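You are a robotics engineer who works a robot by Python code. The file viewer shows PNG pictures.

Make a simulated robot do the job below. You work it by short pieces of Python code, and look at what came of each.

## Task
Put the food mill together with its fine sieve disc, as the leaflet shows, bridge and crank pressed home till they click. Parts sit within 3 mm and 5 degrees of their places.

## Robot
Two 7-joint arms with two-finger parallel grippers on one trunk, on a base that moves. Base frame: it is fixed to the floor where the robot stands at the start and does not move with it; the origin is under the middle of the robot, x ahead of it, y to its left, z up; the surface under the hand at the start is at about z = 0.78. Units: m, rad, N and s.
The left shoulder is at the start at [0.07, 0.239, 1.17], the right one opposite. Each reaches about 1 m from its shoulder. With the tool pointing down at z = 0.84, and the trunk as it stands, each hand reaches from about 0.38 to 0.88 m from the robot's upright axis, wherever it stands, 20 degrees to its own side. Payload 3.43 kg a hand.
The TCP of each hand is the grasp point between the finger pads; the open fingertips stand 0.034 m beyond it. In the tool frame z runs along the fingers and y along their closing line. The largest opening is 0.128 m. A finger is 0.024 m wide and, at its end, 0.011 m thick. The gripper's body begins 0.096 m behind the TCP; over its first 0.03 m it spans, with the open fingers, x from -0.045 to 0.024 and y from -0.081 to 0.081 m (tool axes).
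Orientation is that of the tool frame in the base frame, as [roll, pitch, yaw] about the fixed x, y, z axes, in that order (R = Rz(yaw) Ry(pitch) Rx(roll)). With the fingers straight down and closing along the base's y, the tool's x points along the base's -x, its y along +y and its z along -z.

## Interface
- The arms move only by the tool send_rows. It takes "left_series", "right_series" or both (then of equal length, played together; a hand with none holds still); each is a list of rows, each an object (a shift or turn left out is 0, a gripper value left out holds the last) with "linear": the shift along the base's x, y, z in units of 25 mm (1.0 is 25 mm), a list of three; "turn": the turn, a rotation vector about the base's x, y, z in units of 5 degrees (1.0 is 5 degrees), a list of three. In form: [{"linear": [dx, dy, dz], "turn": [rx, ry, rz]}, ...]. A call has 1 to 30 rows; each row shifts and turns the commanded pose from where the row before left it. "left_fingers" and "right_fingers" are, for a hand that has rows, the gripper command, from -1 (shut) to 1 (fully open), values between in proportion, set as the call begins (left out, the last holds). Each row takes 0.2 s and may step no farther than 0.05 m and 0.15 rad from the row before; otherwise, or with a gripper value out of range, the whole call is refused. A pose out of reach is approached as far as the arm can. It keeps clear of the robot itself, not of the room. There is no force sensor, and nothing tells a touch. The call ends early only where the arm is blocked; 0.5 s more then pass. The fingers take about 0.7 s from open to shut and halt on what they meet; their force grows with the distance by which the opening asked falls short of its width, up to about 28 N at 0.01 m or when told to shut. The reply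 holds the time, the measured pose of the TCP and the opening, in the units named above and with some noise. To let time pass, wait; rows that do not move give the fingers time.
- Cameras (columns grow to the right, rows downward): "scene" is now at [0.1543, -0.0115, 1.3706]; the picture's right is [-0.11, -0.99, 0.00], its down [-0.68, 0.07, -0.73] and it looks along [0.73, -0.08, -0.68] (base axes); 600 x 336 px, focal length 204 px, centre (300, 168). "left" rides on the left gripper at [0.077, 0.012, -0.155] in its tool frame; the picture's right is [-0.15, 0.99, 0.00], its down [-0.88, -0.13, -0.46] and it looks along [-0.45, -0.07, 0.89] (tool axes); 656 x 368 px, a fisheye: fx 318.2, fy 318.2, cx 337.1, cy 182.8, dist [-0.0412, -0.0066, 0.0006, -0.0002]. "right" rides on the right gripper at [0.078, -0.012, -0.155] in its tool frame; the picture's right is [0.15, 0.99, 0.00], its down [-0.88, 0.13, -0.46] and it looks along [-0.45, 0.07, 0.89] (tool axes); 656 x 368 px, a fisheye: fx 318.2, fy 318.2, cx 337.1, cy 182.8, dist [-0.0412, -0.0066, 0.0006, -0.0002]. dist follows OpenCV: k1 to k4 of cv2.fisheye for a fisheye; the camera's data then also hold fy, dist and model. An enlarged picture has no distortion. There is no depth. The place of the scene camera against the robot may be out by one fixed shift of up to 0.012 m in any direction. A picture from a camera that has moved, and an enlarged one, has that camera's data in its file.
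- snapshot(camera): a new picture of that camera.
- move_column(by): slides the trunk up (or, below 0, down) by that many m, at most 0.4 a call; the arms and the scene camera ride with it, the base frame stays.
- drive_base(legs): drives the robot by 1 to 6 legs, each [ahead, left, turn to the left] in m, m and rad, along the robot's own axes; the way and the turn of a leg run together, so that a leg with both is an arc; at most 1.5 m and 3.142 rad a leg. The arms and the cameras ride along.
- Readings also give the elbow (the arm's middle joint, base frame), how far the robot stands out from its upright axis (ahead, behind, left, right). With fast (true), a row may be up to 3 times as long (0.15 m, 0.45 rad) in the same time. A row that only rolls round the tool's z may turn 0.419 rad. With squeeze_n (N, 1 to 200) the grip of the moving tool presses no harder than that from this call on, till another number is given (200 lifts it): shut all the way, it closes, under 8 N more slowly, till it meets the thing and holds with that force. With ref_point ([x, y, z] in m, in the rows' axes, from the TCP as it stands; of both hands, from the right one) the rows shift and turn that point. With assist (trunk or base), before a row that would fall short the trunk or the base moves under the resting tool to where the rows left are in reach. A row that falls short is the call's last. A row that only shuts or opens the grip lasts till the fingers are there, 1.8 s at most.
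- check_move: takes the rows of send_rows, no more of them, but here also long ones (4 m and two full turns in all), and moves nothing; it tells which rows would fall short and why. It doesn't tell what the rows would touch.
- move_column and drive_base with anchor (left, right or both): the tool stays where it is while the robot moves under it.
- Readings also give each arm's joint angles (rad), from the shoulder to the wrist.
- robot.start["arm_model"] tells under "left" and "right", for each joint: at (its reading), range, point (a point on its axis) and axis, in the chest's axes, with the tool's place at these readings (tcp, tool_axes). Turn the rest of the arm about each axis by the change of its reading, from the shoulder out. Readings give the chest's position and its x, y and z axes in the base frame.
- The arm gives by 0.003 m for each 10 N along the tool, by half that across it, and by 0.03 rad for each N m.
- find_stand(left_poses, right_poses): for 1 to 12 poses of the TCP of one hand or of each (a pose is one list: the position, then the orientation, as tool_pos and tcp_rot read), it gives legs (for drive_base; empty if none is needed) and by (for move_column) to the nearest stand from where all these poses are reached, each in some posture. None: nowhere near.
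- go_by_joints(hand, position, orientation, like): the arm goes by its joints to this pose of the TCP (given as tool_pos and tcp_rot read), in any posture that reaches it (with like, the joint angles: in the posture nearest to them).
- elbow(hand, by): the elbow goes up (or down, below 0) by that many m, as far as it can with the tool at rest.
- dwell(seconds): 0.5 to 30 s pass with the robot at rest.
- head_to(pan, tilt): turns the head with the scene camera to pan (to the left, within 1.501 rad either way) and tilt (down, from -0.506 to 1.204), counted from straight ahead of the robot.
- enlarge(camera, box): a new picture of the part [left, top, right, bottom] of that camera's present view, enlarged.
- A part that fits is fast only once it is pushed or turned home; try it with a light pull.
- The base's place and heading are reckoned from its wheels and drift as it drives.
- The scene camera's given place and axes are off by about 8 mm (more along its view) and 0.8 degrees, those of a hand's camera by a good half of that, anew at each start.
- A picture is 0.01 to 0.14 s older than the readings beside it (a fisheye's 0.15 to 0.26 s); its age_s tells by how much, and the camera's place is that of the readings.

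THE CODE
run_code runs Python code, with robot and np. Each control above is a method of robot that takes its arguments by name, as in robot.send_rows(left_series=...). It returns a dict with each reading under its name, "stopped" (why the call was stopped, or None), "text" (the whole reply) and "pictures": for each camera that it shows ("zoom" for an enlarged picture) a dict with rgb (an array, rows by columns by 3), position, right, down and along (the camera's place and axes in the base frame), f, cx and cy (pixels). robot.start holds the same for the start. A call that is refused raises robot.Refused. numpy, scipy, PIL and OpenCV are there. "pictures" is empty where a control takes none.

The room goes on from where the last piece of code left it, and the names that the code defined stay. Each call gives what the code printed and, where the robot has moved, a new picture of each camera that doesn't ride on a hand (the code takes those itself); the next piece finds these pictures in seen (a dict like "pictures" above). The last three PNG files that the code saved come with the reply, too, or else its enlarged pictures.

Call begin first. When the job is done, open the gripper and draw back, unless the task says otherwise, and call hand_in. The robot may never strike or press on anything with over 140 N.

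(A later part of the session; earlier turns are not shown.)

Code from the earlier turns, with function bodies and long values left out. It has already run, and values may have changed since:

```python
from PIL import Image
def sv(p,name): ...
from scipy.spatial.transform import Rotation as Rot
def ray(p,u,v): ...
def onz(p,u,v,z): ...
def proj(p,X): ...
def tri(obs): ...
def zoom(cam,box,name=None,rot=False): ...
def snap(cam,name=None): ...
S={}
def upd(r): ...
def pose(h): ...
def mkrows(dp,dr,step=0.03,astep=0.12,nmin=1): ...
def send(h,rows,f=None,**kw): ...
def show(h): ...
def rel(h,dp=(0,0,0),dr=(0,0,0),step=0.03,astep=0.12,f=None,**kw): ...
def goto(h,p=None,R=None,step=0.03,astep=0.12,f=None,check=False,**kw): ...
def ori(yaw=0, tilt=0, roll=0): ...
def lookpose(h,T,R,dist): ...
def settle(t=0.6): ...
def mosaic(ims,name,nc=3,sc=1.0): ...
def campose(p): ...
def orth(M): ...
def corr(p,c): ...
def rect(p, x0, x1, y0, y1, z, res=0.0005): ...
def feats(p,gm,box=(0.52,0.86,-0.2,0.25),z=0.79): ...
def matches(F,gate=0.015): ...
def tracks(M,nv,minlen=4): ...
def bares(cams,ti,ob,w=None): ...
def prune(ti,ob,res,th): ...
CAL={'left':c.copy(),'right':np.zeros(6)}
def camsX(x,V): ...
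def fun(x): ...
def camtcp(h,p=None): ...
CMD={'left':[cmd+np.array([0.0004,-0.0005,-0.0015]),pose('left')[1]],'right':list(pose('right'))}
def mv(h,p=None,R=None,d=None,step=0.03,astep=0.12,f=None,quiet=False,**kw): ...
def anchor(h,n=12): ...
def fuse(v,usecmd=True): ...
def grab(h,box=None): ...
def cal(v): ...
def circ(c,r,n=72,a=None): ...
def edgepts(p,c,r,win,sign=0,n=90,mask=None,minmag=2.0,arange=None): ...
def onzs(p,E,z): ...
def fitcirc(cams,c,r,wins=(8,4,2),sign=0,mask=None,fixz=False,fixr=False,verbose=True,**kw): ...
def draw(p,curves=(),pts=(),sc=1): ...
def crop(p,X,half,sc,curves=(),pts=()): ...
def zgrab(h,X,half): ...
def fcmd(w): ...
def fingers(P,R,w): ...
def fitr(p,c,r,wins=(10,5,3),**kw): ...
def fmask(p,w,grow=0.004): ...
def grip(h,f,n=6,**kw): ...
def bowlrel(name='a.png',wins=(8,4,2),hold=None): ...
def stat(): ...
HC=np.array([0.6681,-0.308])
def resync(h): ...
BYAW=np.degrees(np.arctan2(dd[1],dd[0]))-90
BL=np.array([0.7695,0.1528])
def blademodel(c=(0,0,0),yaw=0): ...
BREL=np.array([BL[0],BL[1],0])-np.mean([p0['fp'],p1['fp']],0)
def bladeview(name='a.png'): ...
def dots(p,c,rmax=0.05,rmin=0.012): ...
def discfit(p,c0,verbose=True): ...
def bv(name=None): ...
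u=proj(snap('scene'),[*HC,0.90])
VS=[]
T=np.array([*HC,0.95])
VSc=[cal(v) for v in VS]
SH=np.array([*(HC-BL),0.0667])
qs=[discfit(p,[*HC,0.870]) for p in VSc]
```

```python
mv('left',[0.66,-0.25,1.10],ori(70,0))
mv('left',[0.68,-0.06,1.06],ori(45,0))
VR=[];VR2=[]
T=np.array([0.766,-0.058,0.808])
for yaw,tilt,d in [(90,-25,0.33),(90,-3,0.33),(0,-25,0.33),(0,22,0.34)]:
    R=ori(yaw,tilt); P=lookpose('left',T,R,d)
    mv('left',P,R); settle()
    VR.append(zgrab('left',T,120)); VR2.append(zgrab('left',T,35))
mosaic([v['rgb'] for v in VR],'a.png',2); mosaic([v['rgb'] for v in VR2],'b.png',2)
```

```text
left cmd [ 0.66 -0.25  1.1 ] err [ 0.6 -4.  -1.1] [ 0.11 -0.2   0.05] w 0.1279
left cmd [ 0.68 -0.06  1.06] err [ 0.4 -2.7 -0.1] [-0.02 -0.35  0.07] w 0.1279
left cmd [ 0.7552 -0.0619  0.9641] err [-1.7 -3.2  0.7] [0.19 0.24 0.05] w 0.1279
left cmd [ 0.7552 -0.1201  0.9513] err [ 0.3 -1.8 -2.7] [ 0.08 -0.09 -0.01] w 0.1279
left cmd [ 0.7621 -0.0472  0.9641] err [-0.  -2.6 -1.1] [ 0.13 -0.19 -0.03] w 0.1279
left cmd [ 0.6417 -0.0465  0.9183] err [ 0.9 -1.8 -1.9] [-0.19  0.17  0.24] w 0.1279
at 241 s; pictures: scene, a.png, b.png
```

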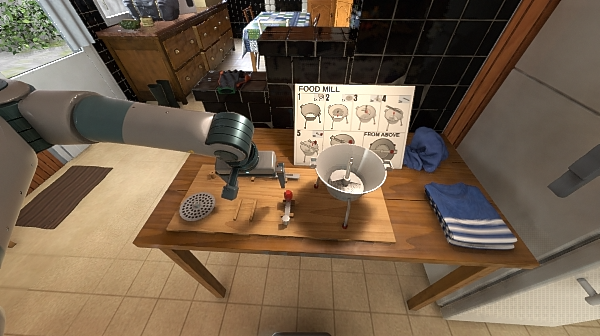

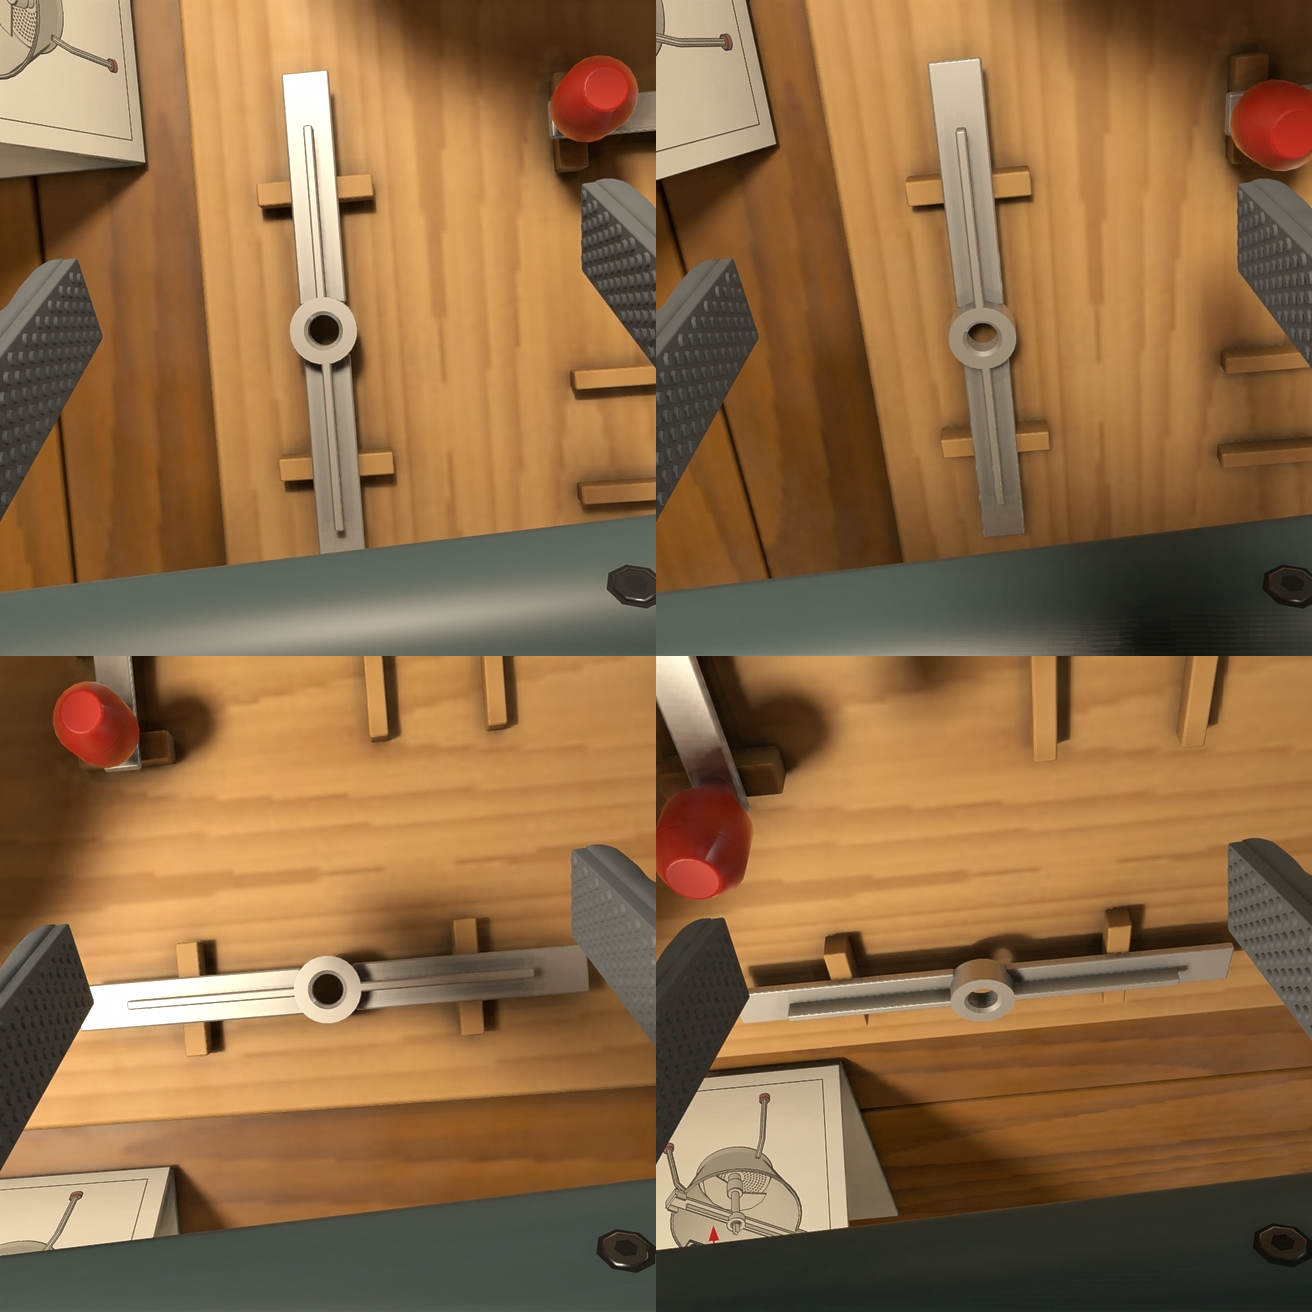

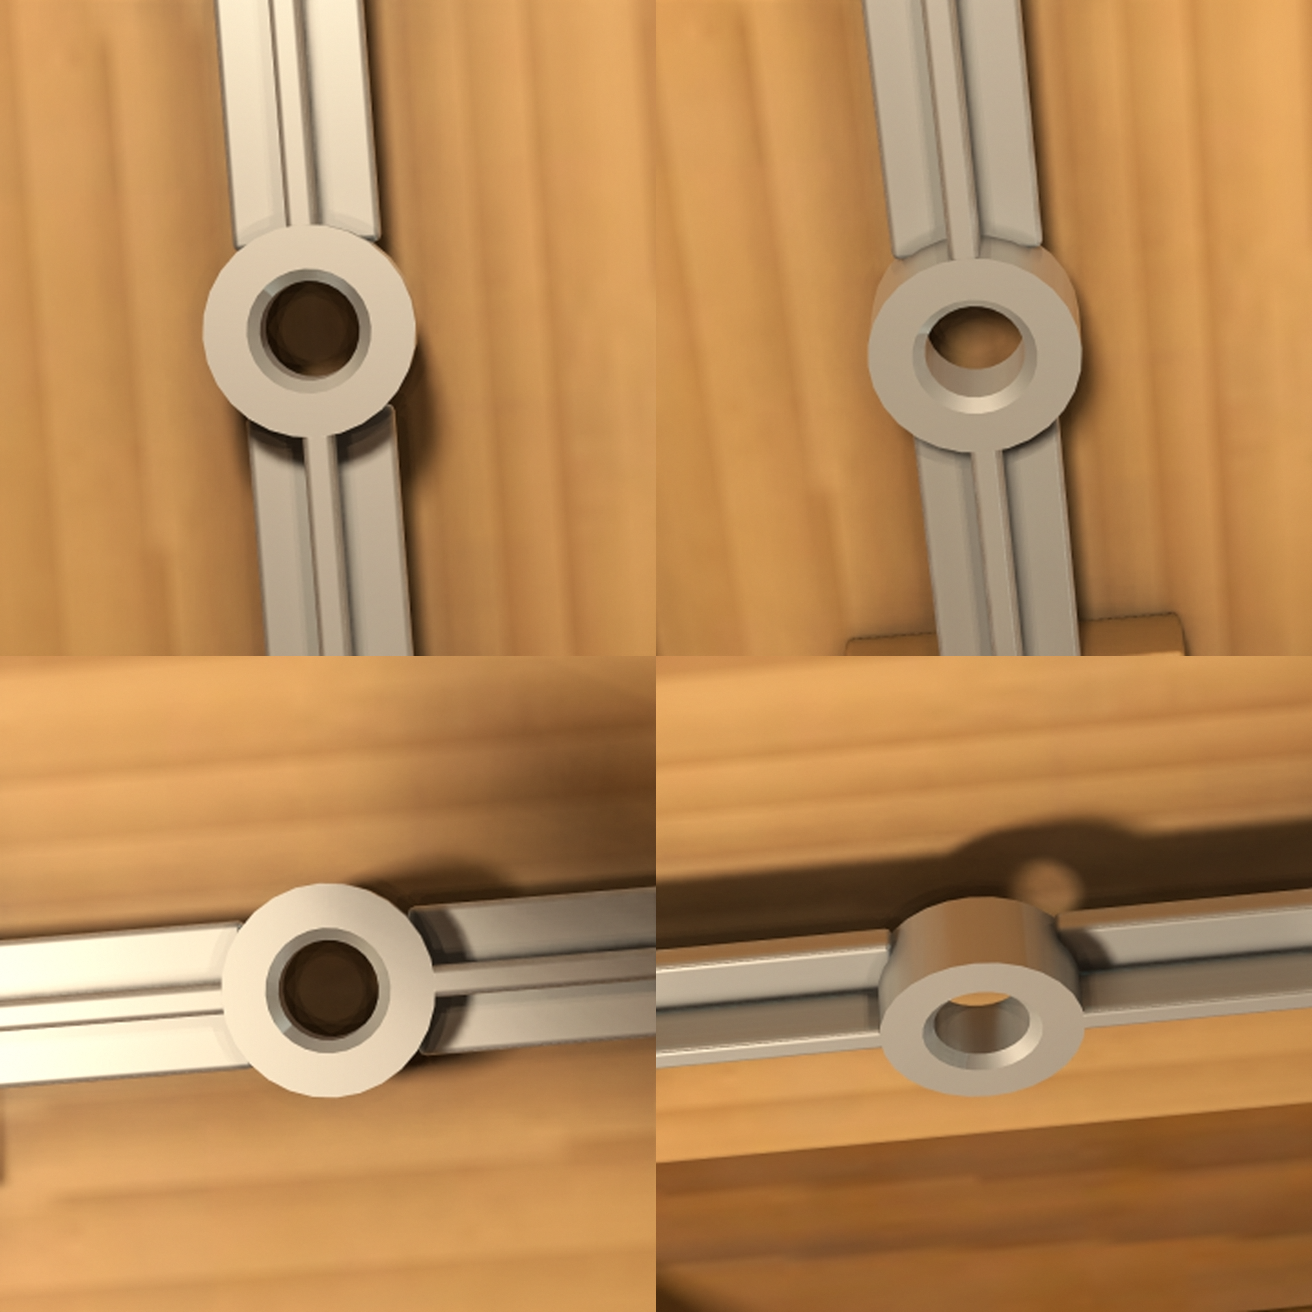

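```python
old=CMD['left'][0].copy(); anchor('left',8); sh=CMD['left'][0]-old
for v in VR+VR2: v['cp']=v['cp']+sh
VRc=[cal(v) for v in VR]; VR2c=[cal(v) for v in VR2]
Xr,e=tri([(p,*u) for p,u in zip(VR2c,[(309,330),(319,356),(328,334),(326,373)])]); print(Xr,e)
rq=fitcirc(VR2c,Xr,0.014,wins=(12,6,4)); rq2=fitcirc(VR2c,Xr,0.008,wins=(6,4))
K={}
K['R+x']=tri([(VRc[0],283,74),(VRc[1],273,63)]);K['R-x']=tri([(VRc[0],327,71),(VRc[1],324,58)])
K['L+x']=tri([(VRc[1],327,536),(VRc[2],588,334),(VRc[3],570,321)]);K['L-x']=tri([(VRc[1],368,533),(VRc[2],586,290),(VRc[3],577,292)])
for k,v in K.items(): print(k,np.round(v[0],4),v[1])
dd=K['L+x'][0]+K['L-x'][0]-K['R+x'][0]-K['R-x'][0]; print(np.degrees(np.arctan2(dd[1],dd[0]))-90,np.linalg.norm(dd)/2)
print('ring bottom',onz(VR2c[3],330,241,0.80),onz(VR2c[3],330,241,0.802))
```

```text
anchor 8 [ 0.11 -2.05 -1.32] [ 0.04 -0.04  0.02] sd [0.75 1.43 1.11]
[ 0.76723146 -0.05740151  0.81616666] [0.3, 0.1, 0.8, 0.5]
[ 0.7672 -0.0577  0.8168  0.014 ] med res mm [0.08, 0.03, 0.29, 0.13]
[ 0.7672 -0.0577  0.8168  0.0082] med res mm [0.08, 0.03, 0.32, 0.12]
R+x [ 0.7696 -0.1668  0.8078] [0.1, 0.1]
R-x [ 0.751  -0.1655  0.8065] [0.1, 0.1]
L+x [0.7836 0.0507 0.8078] [0.5, 0.7, 0.3]
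L-x [0.7645 0.0518 0.8081] [0.4, 0.7, 0.5]
-3.6269606046178637 0.2177942682971018
ring bottom [ 0.75870081 -0.05515105  0.8       ] [ 0.75658936 -0.0549989   0.802     ]
at 241 s; pictures: none, as the robot has not moved
```

```python
BR=np.array([0.7672,-0.0577])
def bridgemodel(c,yaw):
    Rz=Rot.from_euler('z',yaw,degrees=True); c=np.asarray(c,float)  # c = ring top centre
    return [circ(c,0.014),circ(c,0.0082),c+Rz.apply([[0.0097,-0.109,-0.009],[-0.0097,-0.109,-0.009],[-0.0097,0.109,-0.009],[0.0097,0.109,-0.009]])]
mv('left',[0.68,-0.05,1.0],ori(0,0))
mv('left',[BR[0],BR[1],1.0],ori(86.4,0),f=fcmd(0.05))
mv('left',[BR[0],BR[1],0.90],step=0.02)
mv('left',[BR[0],BR[1],0.86],step=0.01); settle()
v=grab('left',[277,100,397,220]); p=cal(v); m=fmask(p,S['left_grip_width'])
q=fitr(p,[*BR,0.8168],0.014,mask=m,wins=(10,5,3)); print('rel',np.round((q[:3]-p['fp'])*1000,1),p['fp'])
Image.fromarray(draw(p,bridgemodel(q[:3],-3.6))).save('a.png')
v=grab('left',[187,0,487,300]); p=cal(v)
Image.fromarray(draw(p,bridgemodel(q[:3],-3.6),sc=1.5)).save('b.png')
```

```text
left cmd [ 0.68 -0.05  1.  ] err [ 0.1 -1.  -0.7] [-0.32 -0.    0.26] w 0.1279
left cmd [ 0.7672 -0.0577  1.    ] err [-0.2  1.1  1.8] [-0.02 -0.32  0.32] w 0.0496
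left cmd [ 0.7672 -0.0577  0.9   ] err [-0.4 -0.7 -1.2] [ 0.22 -0.16  0.15] w 0.0496
left cmd [ 0.7672 -0.0577  0.86  ] err [-0.5  0.3  0.9] [ 0.22 -0.16  0.15] w 0.0496
[ 0.7674 -0.0578  0.816   0.014 ] med res mm [0.03]
rel [  0.5   0.3 -44.3] [ 0.76690731 -0.05815337  0.86028452]
at 249 s; pictures: scene, a.png, b.png
```

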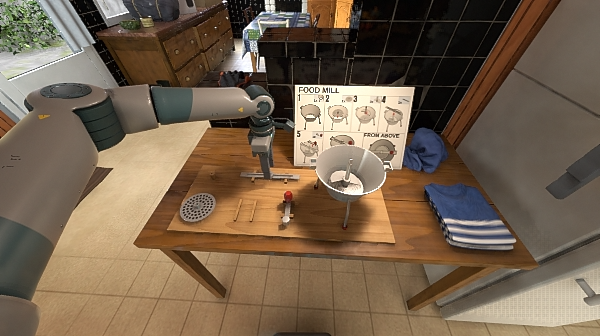

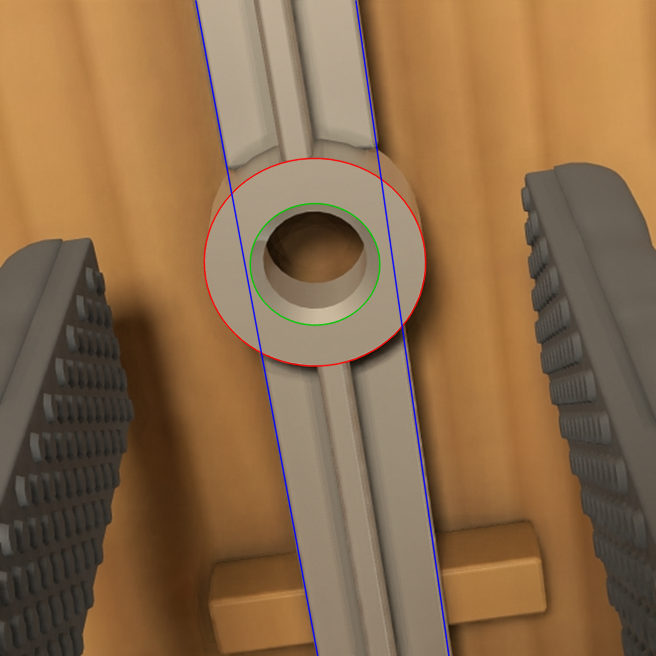

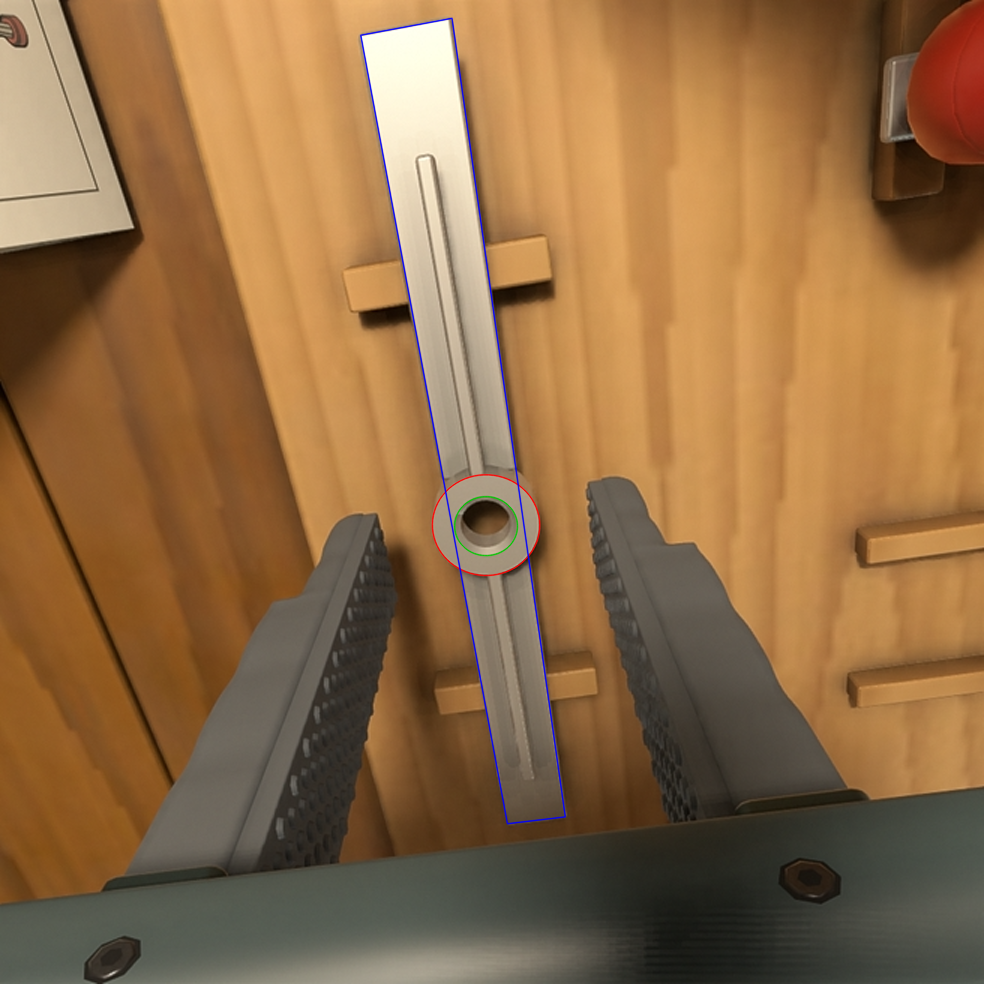

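```python
mv('left',d=[0.0009,0.0003,-0.0255],step=0.006); settle(0.5)
def ringfit(c0,name=None):
    v=grab('left',[277,115,397,235]); p=cal(v); m=fmask(p,S['left_grip_width']+0.002,0.002)
    q=fitr(p,p['fp']+c0,0.014,mask=m,wins=(10,5,3),verbose=False); r=q[:3]-p['fp']; print('ring rel',np.round(r*1000,1),'fp',np.round(p['fp'],4))
    if name: Image.fromarray(draw(p,bridgemodel(q[:3],np.degrees(p['fR'].as_euler('xyz')[2])+90))).save(name)
    return r
r0=ringfit([0,0,-0.019])
grip('left',-1,8,squeeze_n=12); grip('left',-1,3,squeeze_n=28)
r1=ringfit(r0)
mv('left',d=[0,0,0.03],step=0.005); settle(0.5)
r2=ringfit(r1,'a.png')
v=grab('left',[187,0,487,300]); p=cal(v)
Image.fromarray(draw(p,bridgemodel(p['fp']+r2,-3.6),sc=1.5)).save('b.png')
u=proj(snap('scene'),[*BR,0.84]); zoom('scene',[u[0]-50,u[1]-28,u[0]+50,u[1]+28],'c.png');
```

```text
left cmd [ 0.7681 -0.0574  0.8345] err [0.1 0.6 1. ] [ 0.21 -0.28  0.15] w 0.0496
ring rel [ -0.3  -1.4 -18.1] fp [ 0.7678 -0.0568  0.8347]
width 0.0274
width 0.0274
ring rel [ -0.6  -1.3 -18.5] fp [ 0.7682 -0.057   0.8347]
left cmd [ 0.7681 -0.0574  0.8645] err [-1.2  0.   1.4] [ 0.09 -0.38  0.09] w 0.0274
ring rel [ -0.4  -1.3 -18.4] fp [ 0.7671 -0.0578  0.8652]
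at 257 s; pictures: scene, a.png, b.png, c.png
```

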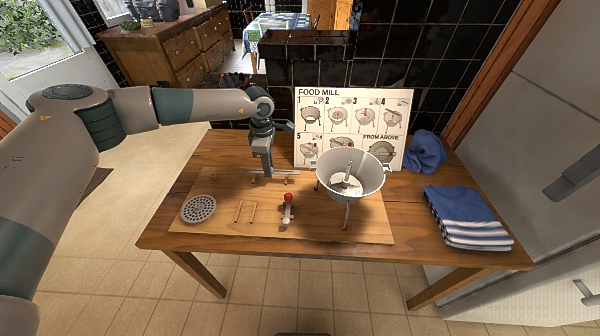

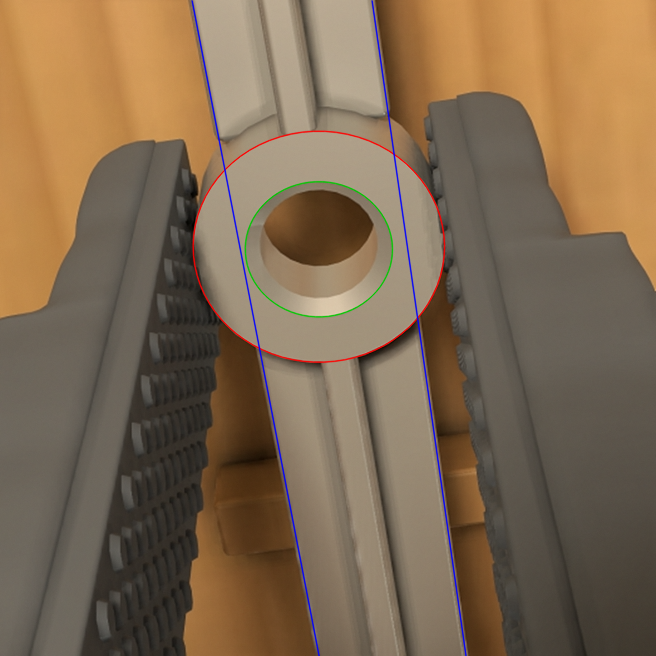

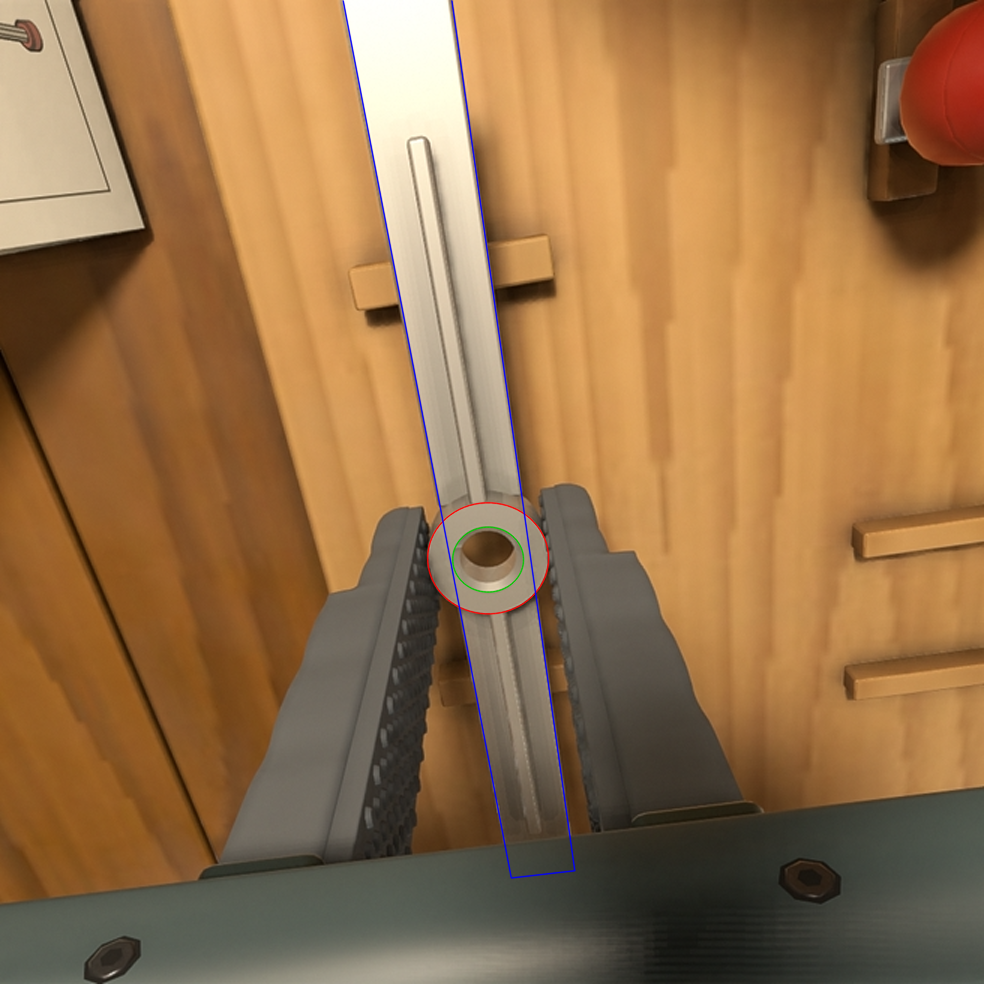

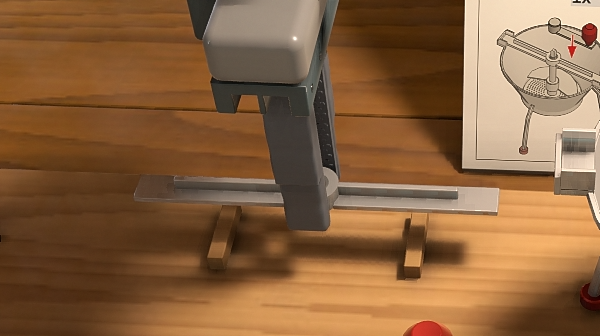

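```python
RREL=r2.copy()
mv('left',[BR[0],BR[1],1.07],step=0.02)
mv('left',[0.69,-0.10,1.07],step=0.025)
tgt=np.array([HC[0]-0.0003,HC[1]])-RREL[:2]
mv('left',[*tgt,1.07],ori(86.6,0),step=0.025)
mv('left',[*tgt,1.028],step=0.01); settle()
def lugmodel(c,yaw):
    Rz=Rot.from_euler('z',yaw,degrees=True); out=[]
    for sg in (1,-1):
        out.append(np.r_[c[:2],0]+Rz.apply([[0.0144,sg*0.094,0.968],[0.0144,sg*0.1105,0.968],[-0.0144,sg*0.1105,0.968],[-0.0144,sg*0.094,0.968]]))
    return out
def brview(name='a.png',sc=1.5):
    v=grab('left',[217,-10,457,230]); p=cal(v); q=discfit(p,[*HC,0.870])
    d=q[:3]-[*HC,0.870]
    print('shaft-ring xy',np.round((q[:2]-p['fp'][:2]-RREL[:2])*1000,2),'ring top above disc',round((p['fp'][2]+RREL[2]-q[2])*1000,1))
    Image.fromarray(draw(p,bridgemodel(p['fp']+RREL,np.degrees(p['fR'].as_euler('xyz')[2])+90)+[l+d for l in lugmodel(np.array([0.6672,-0.3085]),BYAW)]+[circ(q[:3]+[0,0,0.0955],0.006)],[q[:3]+[0,0,0.1135]],sc=sc)).save(name)
    return p,q
p,q=brview()
u=proj(snap('scene'),[*HC,0.97]); zoom('scene',[u[0]-50,u[1]-28,u[0]+50,u[1]+28],'c.png');
```

```text
left cmd [ 0.7672 -0.0577  1.07  ] err [0.5 0.5 0.9] [ 0.09 -0.38  0.09] w 0.0274
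left cmd [ 0.69 -0.1   1.07] err [0.5 0.5 0.6] [ 0.17 -0.1   0.04] w 0.0274
left cmd [ 0.6682 -0.3067  1.07  ] err [-0.9  0.7  1.1] [ 0.04 -0.32  0.07] w 0.0274
left cmd [ 0.6682 -0.3067  1.028 ] err [ 0.1 -0.5  0.2] [ 0.05 -0.21  0.07] w 0.0274
Traceback (most recent call last):
  File "code49", line 19, in <module>
    p,q=brview()
        ~~~~~~^^
  File "code49", line 14, in brview
    v=grab('left',[217,-10,457,230]); p=cal(v); q=discfit(p,[*HC,0.870])
  File "code18", line 28, in grab
    p=zoom(h,box) if box is not None else snap(h)
      ~~~~^^^^^^^
  File "code3", line 32, in zoom
    r=robot.enlarge(camera=cam,box=[int(round(b)) for b in box]); p=r['pictures']['zoom']
Refused: -10 is not a number from 0 to 368
at 265 s; pictures: scene
```

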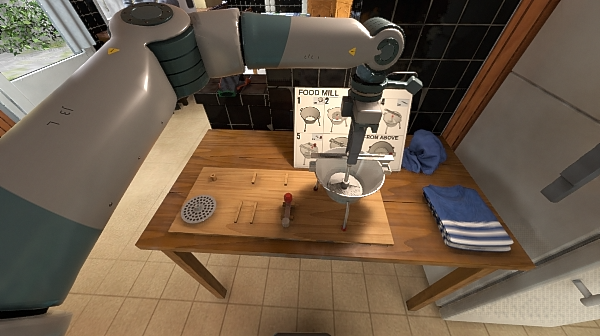

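```python
def brview(name='a.png',sc=1.5):
    v=grab('left',[217,0,457,240]); p=cal(v); q=discfit(p,[*HC,0.870])
    d=q[:3]-[*HC,0.870]
    print('shaft-ring xy',np.round((q[:2]-p['fp'][:2]-RREL[:2])*1000,2),'ring top above disc',round((p['fp'][2]+RREL[2]-q[2])*1000,1))
    if name: Image.fromarray(draw(p,bridgemodel(p['fp']+RREL,np.degrees(p['fR'].as_euler('xyz')[2])+90)+[l+d for l in lugmodel(np.array([0.6672,-0.3085]),BYAW)]+[circ(q[:3]+[0,0,0.0955],0.006)],[q[:3]+[0,0,0.1135]],sc=sc)).save(name)
    return p,q
p,q=brview()
snap('left','b.png')
u=proj(snap('scene'),[*HC,0.97]); zoom('scene',[u[0]-50,u[1]-28,u[0]+50,u[1]+28],'c.png');
```

```text
dots 122 / 126 rms px 0.15 c [ 0.6681 -0.3084  0.8698] rot 0.04 rel [  -0.38   -1.32 -158.33]
shaft-ring xy [ 0.05 -0.02] ring top above disc 139.9
at 265 s; pictures: a.png, b.png, c.png
```

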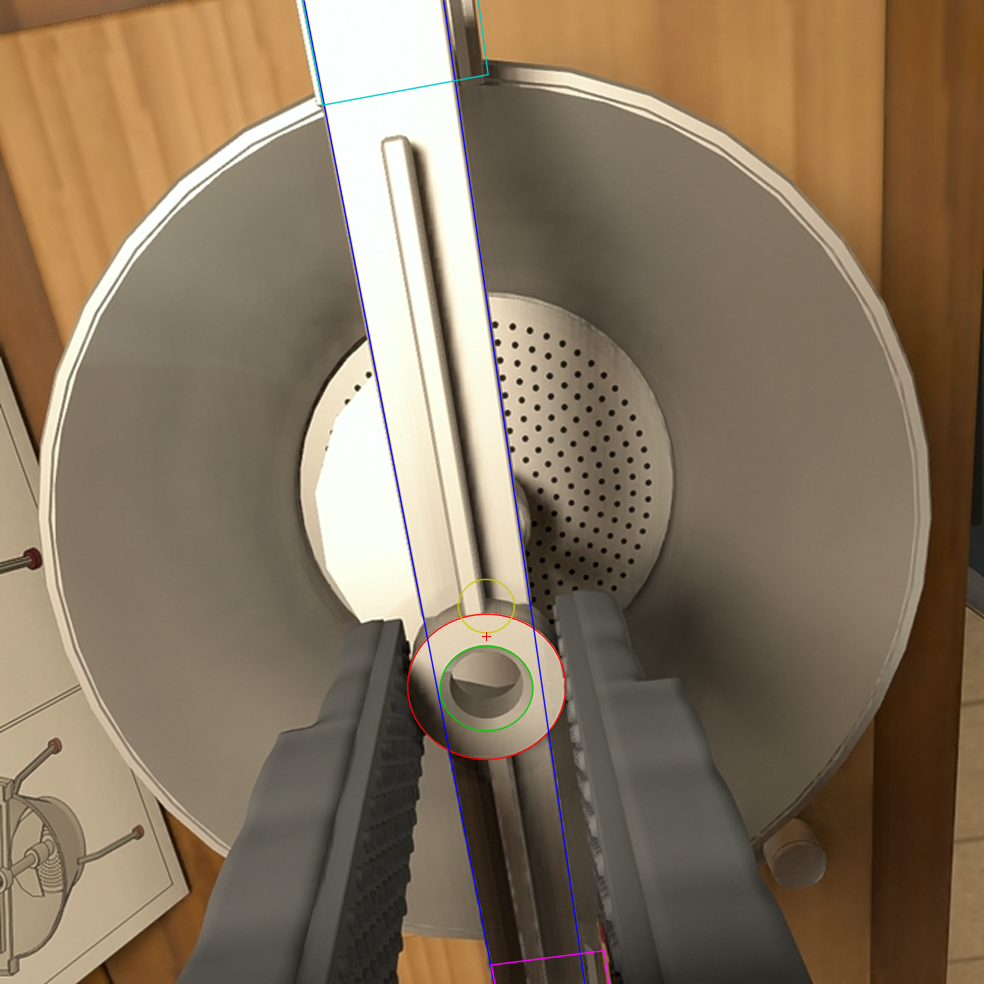

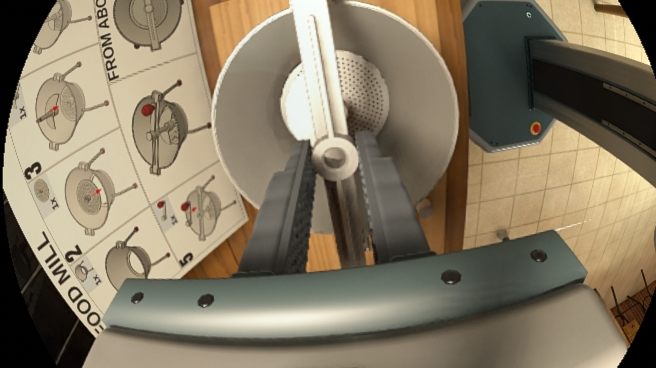

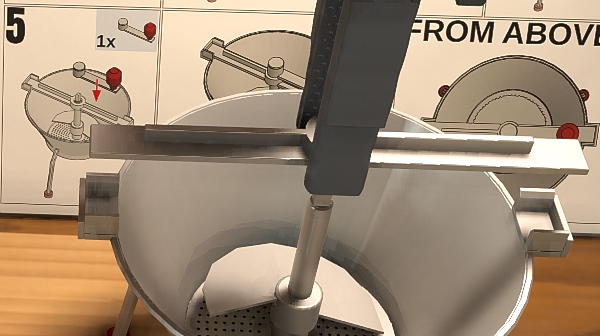

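```python
mv('left',d=[-0.0003,-0.0002,-0.011],step=0.004); settle(0.5); p,q=brview(None)
e=q[:2]-p['fp'][:2]-RREL[:2]
mv('left',d=[0.7*(e[0]-0.0003),0.7*(e[1]-0.0002),-0.012],step=0.003); settle(0.5); p,q=brview()
def lugs(name):
    ps_=snap('scene'); ims=[]
    for X in ([0.673,-0.203,0.962],[0.661,-0.413,0.962]):
        u=proj(ps_,X); ims.append(zoom('scene',[u[0]-25,u[1]-14,u[0]+25,u[1]+14])['rgb'])
    mosaic(ims,name,2)
lugs('c.png')
```

```text
left cmd [ 0.6679 -0.3069  1.017 ] err [0.4 0.2 0.2] [ 0.05 -0.21  0.01] w 0.0274
dots 117 / 123 rms px 0.17 c [ 0.6673 -0.308   0.8694] rot 0.1 rel [  -0.51   -0.87 -147.58]
shaft-ring xy [-0.08  0.43] ring top above disc 129.1
left cmd [ 0.6677 -0.3067  1.005 ] err [-1.1 -0.8  0.6] [ 0.04 -0.32  0.01] w 0.0274
dots 110 / 116 rms px 0.16 c [ 0.6669 -0.3084  0.8702] rot 0.07 rel [   0.1    -0.95 -135.09]
shaft-ring xy [0.53 0.36] ring top above disc 116.7
at 269 s; pictures: scene, a.png, c.png
```

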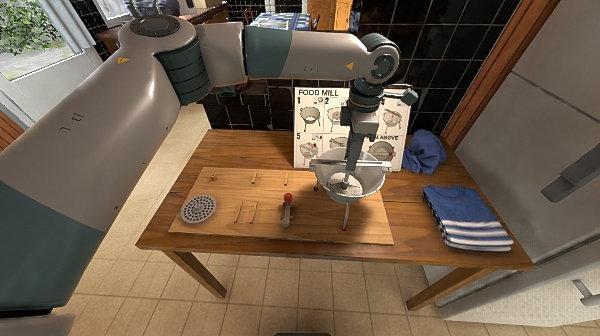

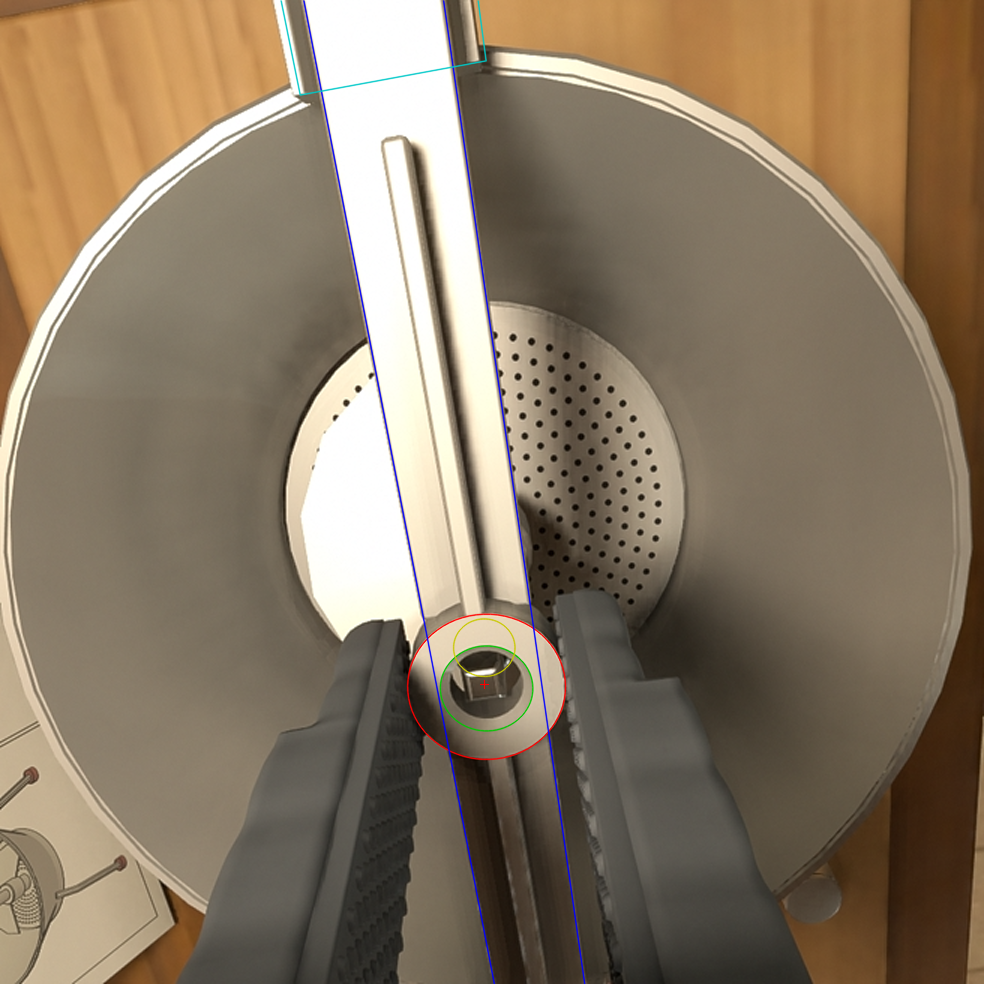

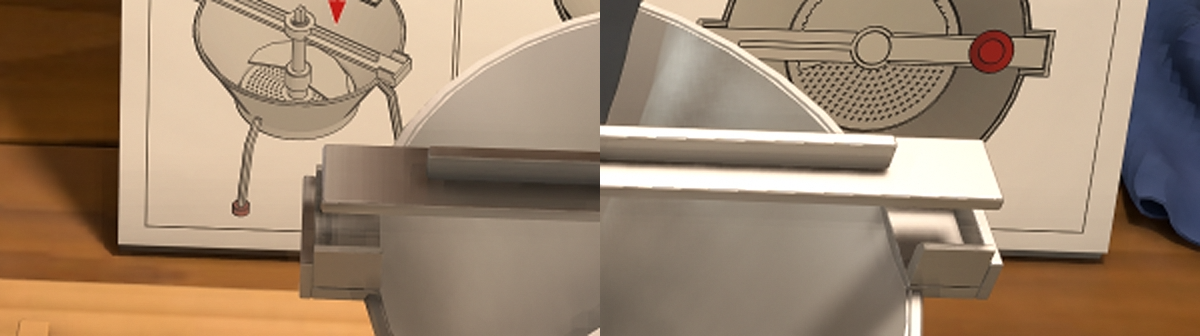

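```python
for dx,dy,dz in [(0.0003,0.0001,-0.007),(0,0,-0.004),(0,0,-0.003),(0,0,-0.002)]:
    mv('left',d=[dx,dy,dz],step=0.002,quiet=True); settle(0.5)
    print('cmd z',round(CMD['left'][0][2],4),end=' '); p,q=brview()
    lag=(p['fp'][2]-q[2])-(CMD['left'][0][2]-0.8697); print('lag',round(lag*1000,1))
    if lag>0.0015: break
lugs('c.png'); r3=ringfit(RREL,'b.png')
```

```text
cmd z 0.998 dots 108 / 108 rms px 0.17 c [ 0.6684 -0.3079  0.8688] rot 0.04 rel [   0.11   -0.56 -129.01]
shaft-ring xy [0.54 0.75] ring top above disc 110.6
lag 0.7
cmd z 0.994 dots 109 / 109 rms px 0.2 c [ 0.6676 -0.3075  0.8698] rot 0.11 rel [  -0.27   -0.55 -124.32]
shaft-ring xy [0.16 0.76] ring top above disc 105.9
lag 0.0
cmd z 0.991 dots 112 / 113 rms px 0.18 c [ 0.6671 -0.3074  0.8693] rot 0.06 rel [  -0.4    -0.53 -121.11]
shaft-ring xy [0.03 0.77] ring top above disc 102.7
lag -0.2
cmd z 0.989 dots 107 / 108 rms px 0.2 c [ 0.6672 -0.3086  0.8696] rot 0.04 rel [   0.04   -1.35 -118.9 ]
shaft-ring xy [ 0.47 -0.05] ring top above disc 100.5
lag -0.4
ring rel [ -0.4  -1.3 -18.4] fp [ 0.6672 -0.3072  0.9885]
at 274 s; pictures: scene, a.png, c.png, b.png
```

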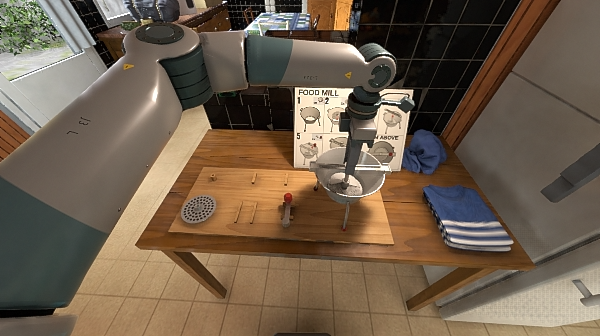

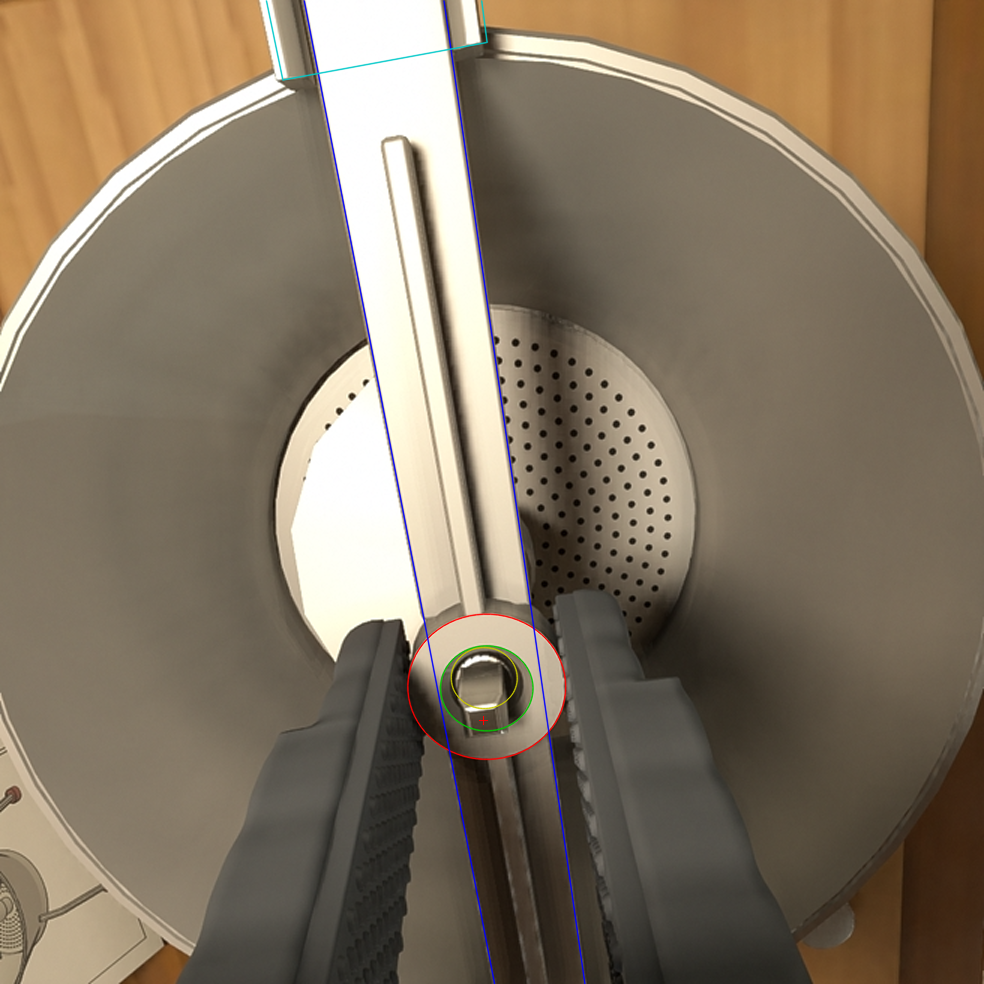

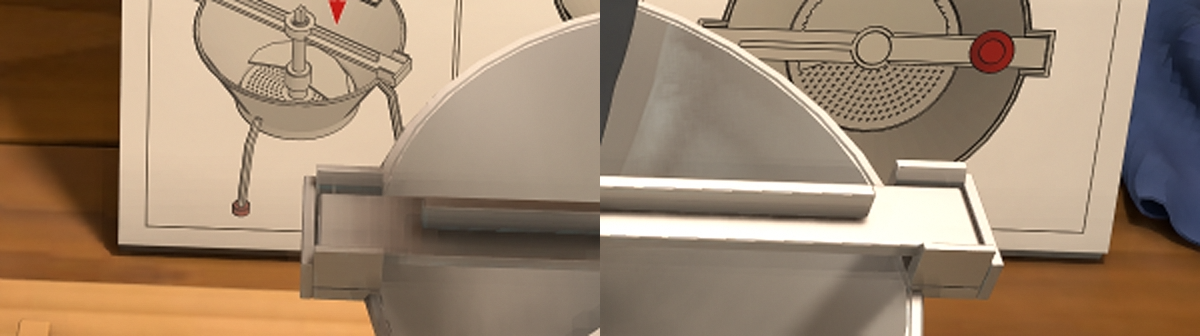

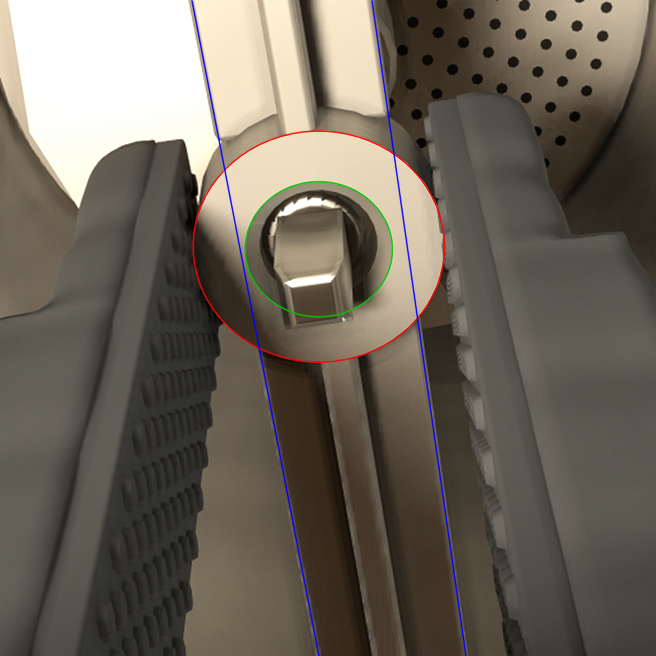

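```python
def pressstep(dz,dx=0,dy=0):
    p0,R0=CMD['left']; d=np.array([dx,dy,dz])
    r=send('left',mkrows(d,[0,0,0],step=0.002)); CMD['left'][0]=p0+d; settle(0.5)
    return r
def brstat():
    v=grab('left',[217,0,457,240]); p=corr(fuse(v,False),CAL['left']); q=discfit(p,[*HC,0.870],False)
    v=grab('left',[277,115,397,235]); p2=corr(fuse(v,False),CAL['left']); m=fmask(p2,S['left_grip_width']+0.002,0.002)
    rr=fitr(p2,p2['fp']+RREL,0.014,mask=m,wins=(10,5,3),verbose=False)[:3]-p2['fp']
    lag=(p['fp'][2]-q[2])-(CMD['left'][0][2]-0.8697)
    print('cmd z %.4f read %.4f tcp-disc %.1f lag %.1f ring above disc %.1f'%(CMD['left'][0][2],S['left_tool_pos'][2],(p['fp'][2]-q[2])*1000,lag*1000,(p['fp'][2]+rr[2]-q[2])*1000),'ring rel',np.round(rr*1000,1),'disc',np.round(q[:3],4),'rel',np.round((q[:2]-p['fp'][:2])*1000,1))
    return lag
for i in range(6):
    r=pressstep(-0.0015)
    if brstat()>0.005 or r['stopped']: break
lugs('c.png')
```

```text
cmd z 0.9875 read 0.9875 tcp-disc 117.7 lag -0.1 ring above disc 99.3 ring rel [ -0.5  -1.3 -18.5] disc [ 0.6661 -0.3081  0.8693] rel [-0.3 -1.1]
cmd z 0.9860 read 0.9866 tcp-disc 116.1 lag -0.2 ring above disc 97.7 ring rel [ -0.5  -1.3 -18.4] disc [ 0.6671 -0.3081  0.8707] rel [-0.5 -1. ]
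cmd z 0.9845 read 0.9841 tcp-disc 115.0 lag 0.2 ring above disc 96.7 ring rel [ -0.5  -1.4 -18.4] disc [ 0.6676 -0.3078  0.8694] rel [-0.6 -2.1]
cmd z 0.9830 read 0.9843 tcp-disc 114.6 lag 1.3 ring above disc 96.3 ring rel [ -0.5  -1.5 -18.3] disc [ 0.667  -0.3093  0.8698] rel [-0.7 -1.1]
cmd z 0.9815 read 0.9843 tcp-disc 114.6 lag 2.8 ring above disc 96.4 ring rel [ -0.5  -1.5 -18.2] disc [ 0.667  -0.3093  0.8699] rel [-0.7 -1.1]
cmd z 0.9800 read 0.9843 tcp-disc 114.5 lag 4.2 ring above disc 96.3 ring rel [ -0.5  -1.5 -18.2] disc [ 0.667  -0.3093  0.8698] rel [-0.7 -1.1]
at 279 s; pictures: scene, c.png
```

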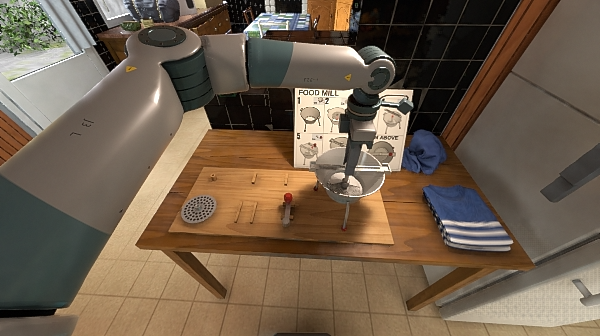

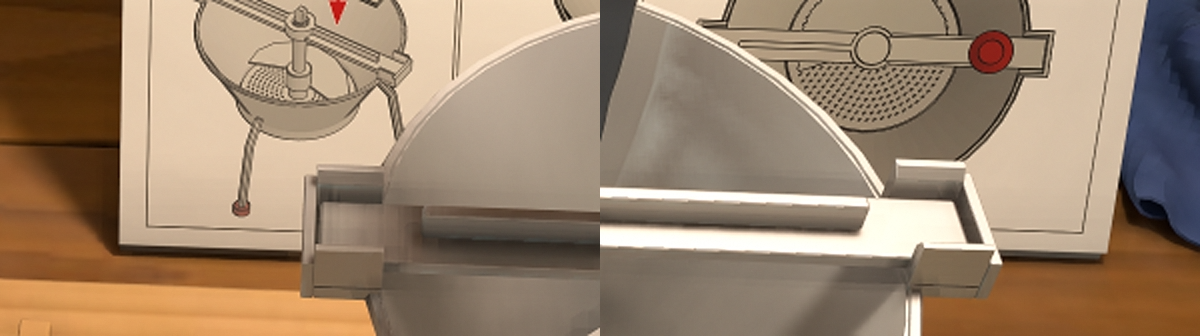

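```python
for i in range(4):
    r=pressstep(-0.0015)
    if r['stopped']: print(r['text'])
    if brstat()>0.010 or r['stopped']: break
lugs('c.png')
```

```text
cmd z 0.9785 read 0.9842 tcp-disc 114.5 lag 5.7 ring above disc 96.4 ring rel [ -0.5  -1.5 -18.2] disc [ 0.6668 -0.3087  0.8693] rel [-0.6 -1.1]
cmd z 0.9770 read 0.9838 tcp-disc 114.4 lag 7.1 ring above disc 96.4 ring rel [ -0.4  -1.5 -18. ] disc [ 0.667  -0.3094  0.8689] rel [-0.6 -1.2]
cmd z 0.9755 read 0.9820 tcp-disc 112.3 lag 6.5 ring above disc 96.3 ring rel [ -0.4  -1.5 -16. ] disc [ 0.6675 -0.3084  0.8694] rel [-0.5 -1.1]
cmd z 0.9740 read 0.9814 tcp-disc 111.4 lag 7.1 ring above disc 96.3 ring rel [ -0.4  -1.5 -15.2] disc [ 0.6677 -0.3077  0.8699] rel [-0.5 -1.1]
at 283 s; pictures: scene, c.png
```

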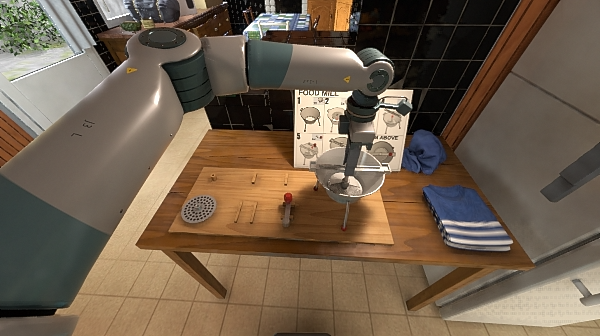

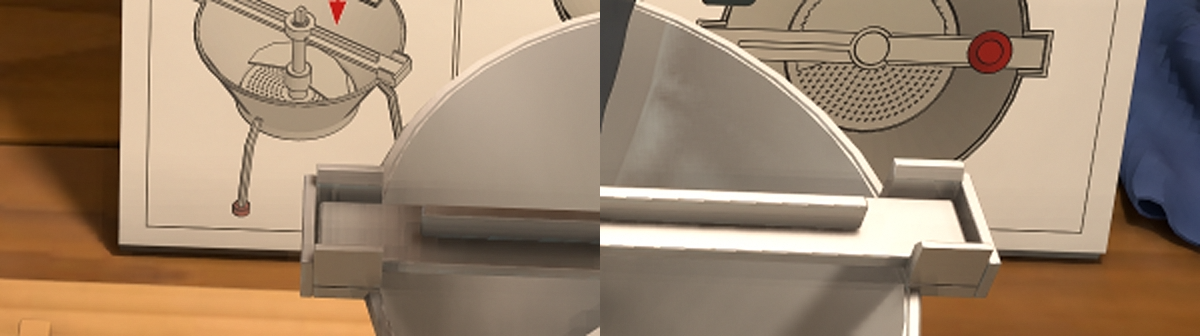

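```python
pressstep(0.007); brstat()
for i in range(3):
    pressstep(0.0015); brstat()
lugs('c.png')
```

```text
cmd z 0.9810 read 0.9814 tcp-disc 111.3 lag -0.0 ring above disc 80.7 ring rel [  0.6   3.8 -30.6] disc [ 0.6676 -0.3077  0.87  ] rel [-0.6 -1. ]
cmd z 0.9825 read 0.9814 tcp-disc 111.3 lag -1.5 ring above disc 85.0 ring rel [  0.5   2.3 -26.3] disc [ 0.6672 -0.308   0.8703] rel [-0.6 -1.1]
cmd z 0.9840 read 0.9816 tcp-disc 111.3 lag -3.0 ring above disc 96.4 ring rel [ -0.5  -1.5 -14.9] disc [ 0.6672 -0.3077  0.8705] rel [-0.7 -1.1]
cmd z 0.9855 read 0.9832 tcp-disc 111.2 lag -4.6 ring above disc 80.2 ring rel [  0.8   4.  -31. ] disc [ 0.6672 -0.3081  0.8717] rel [-0.8 -0.9]
at 288 s; pictures: scene, c.png
```

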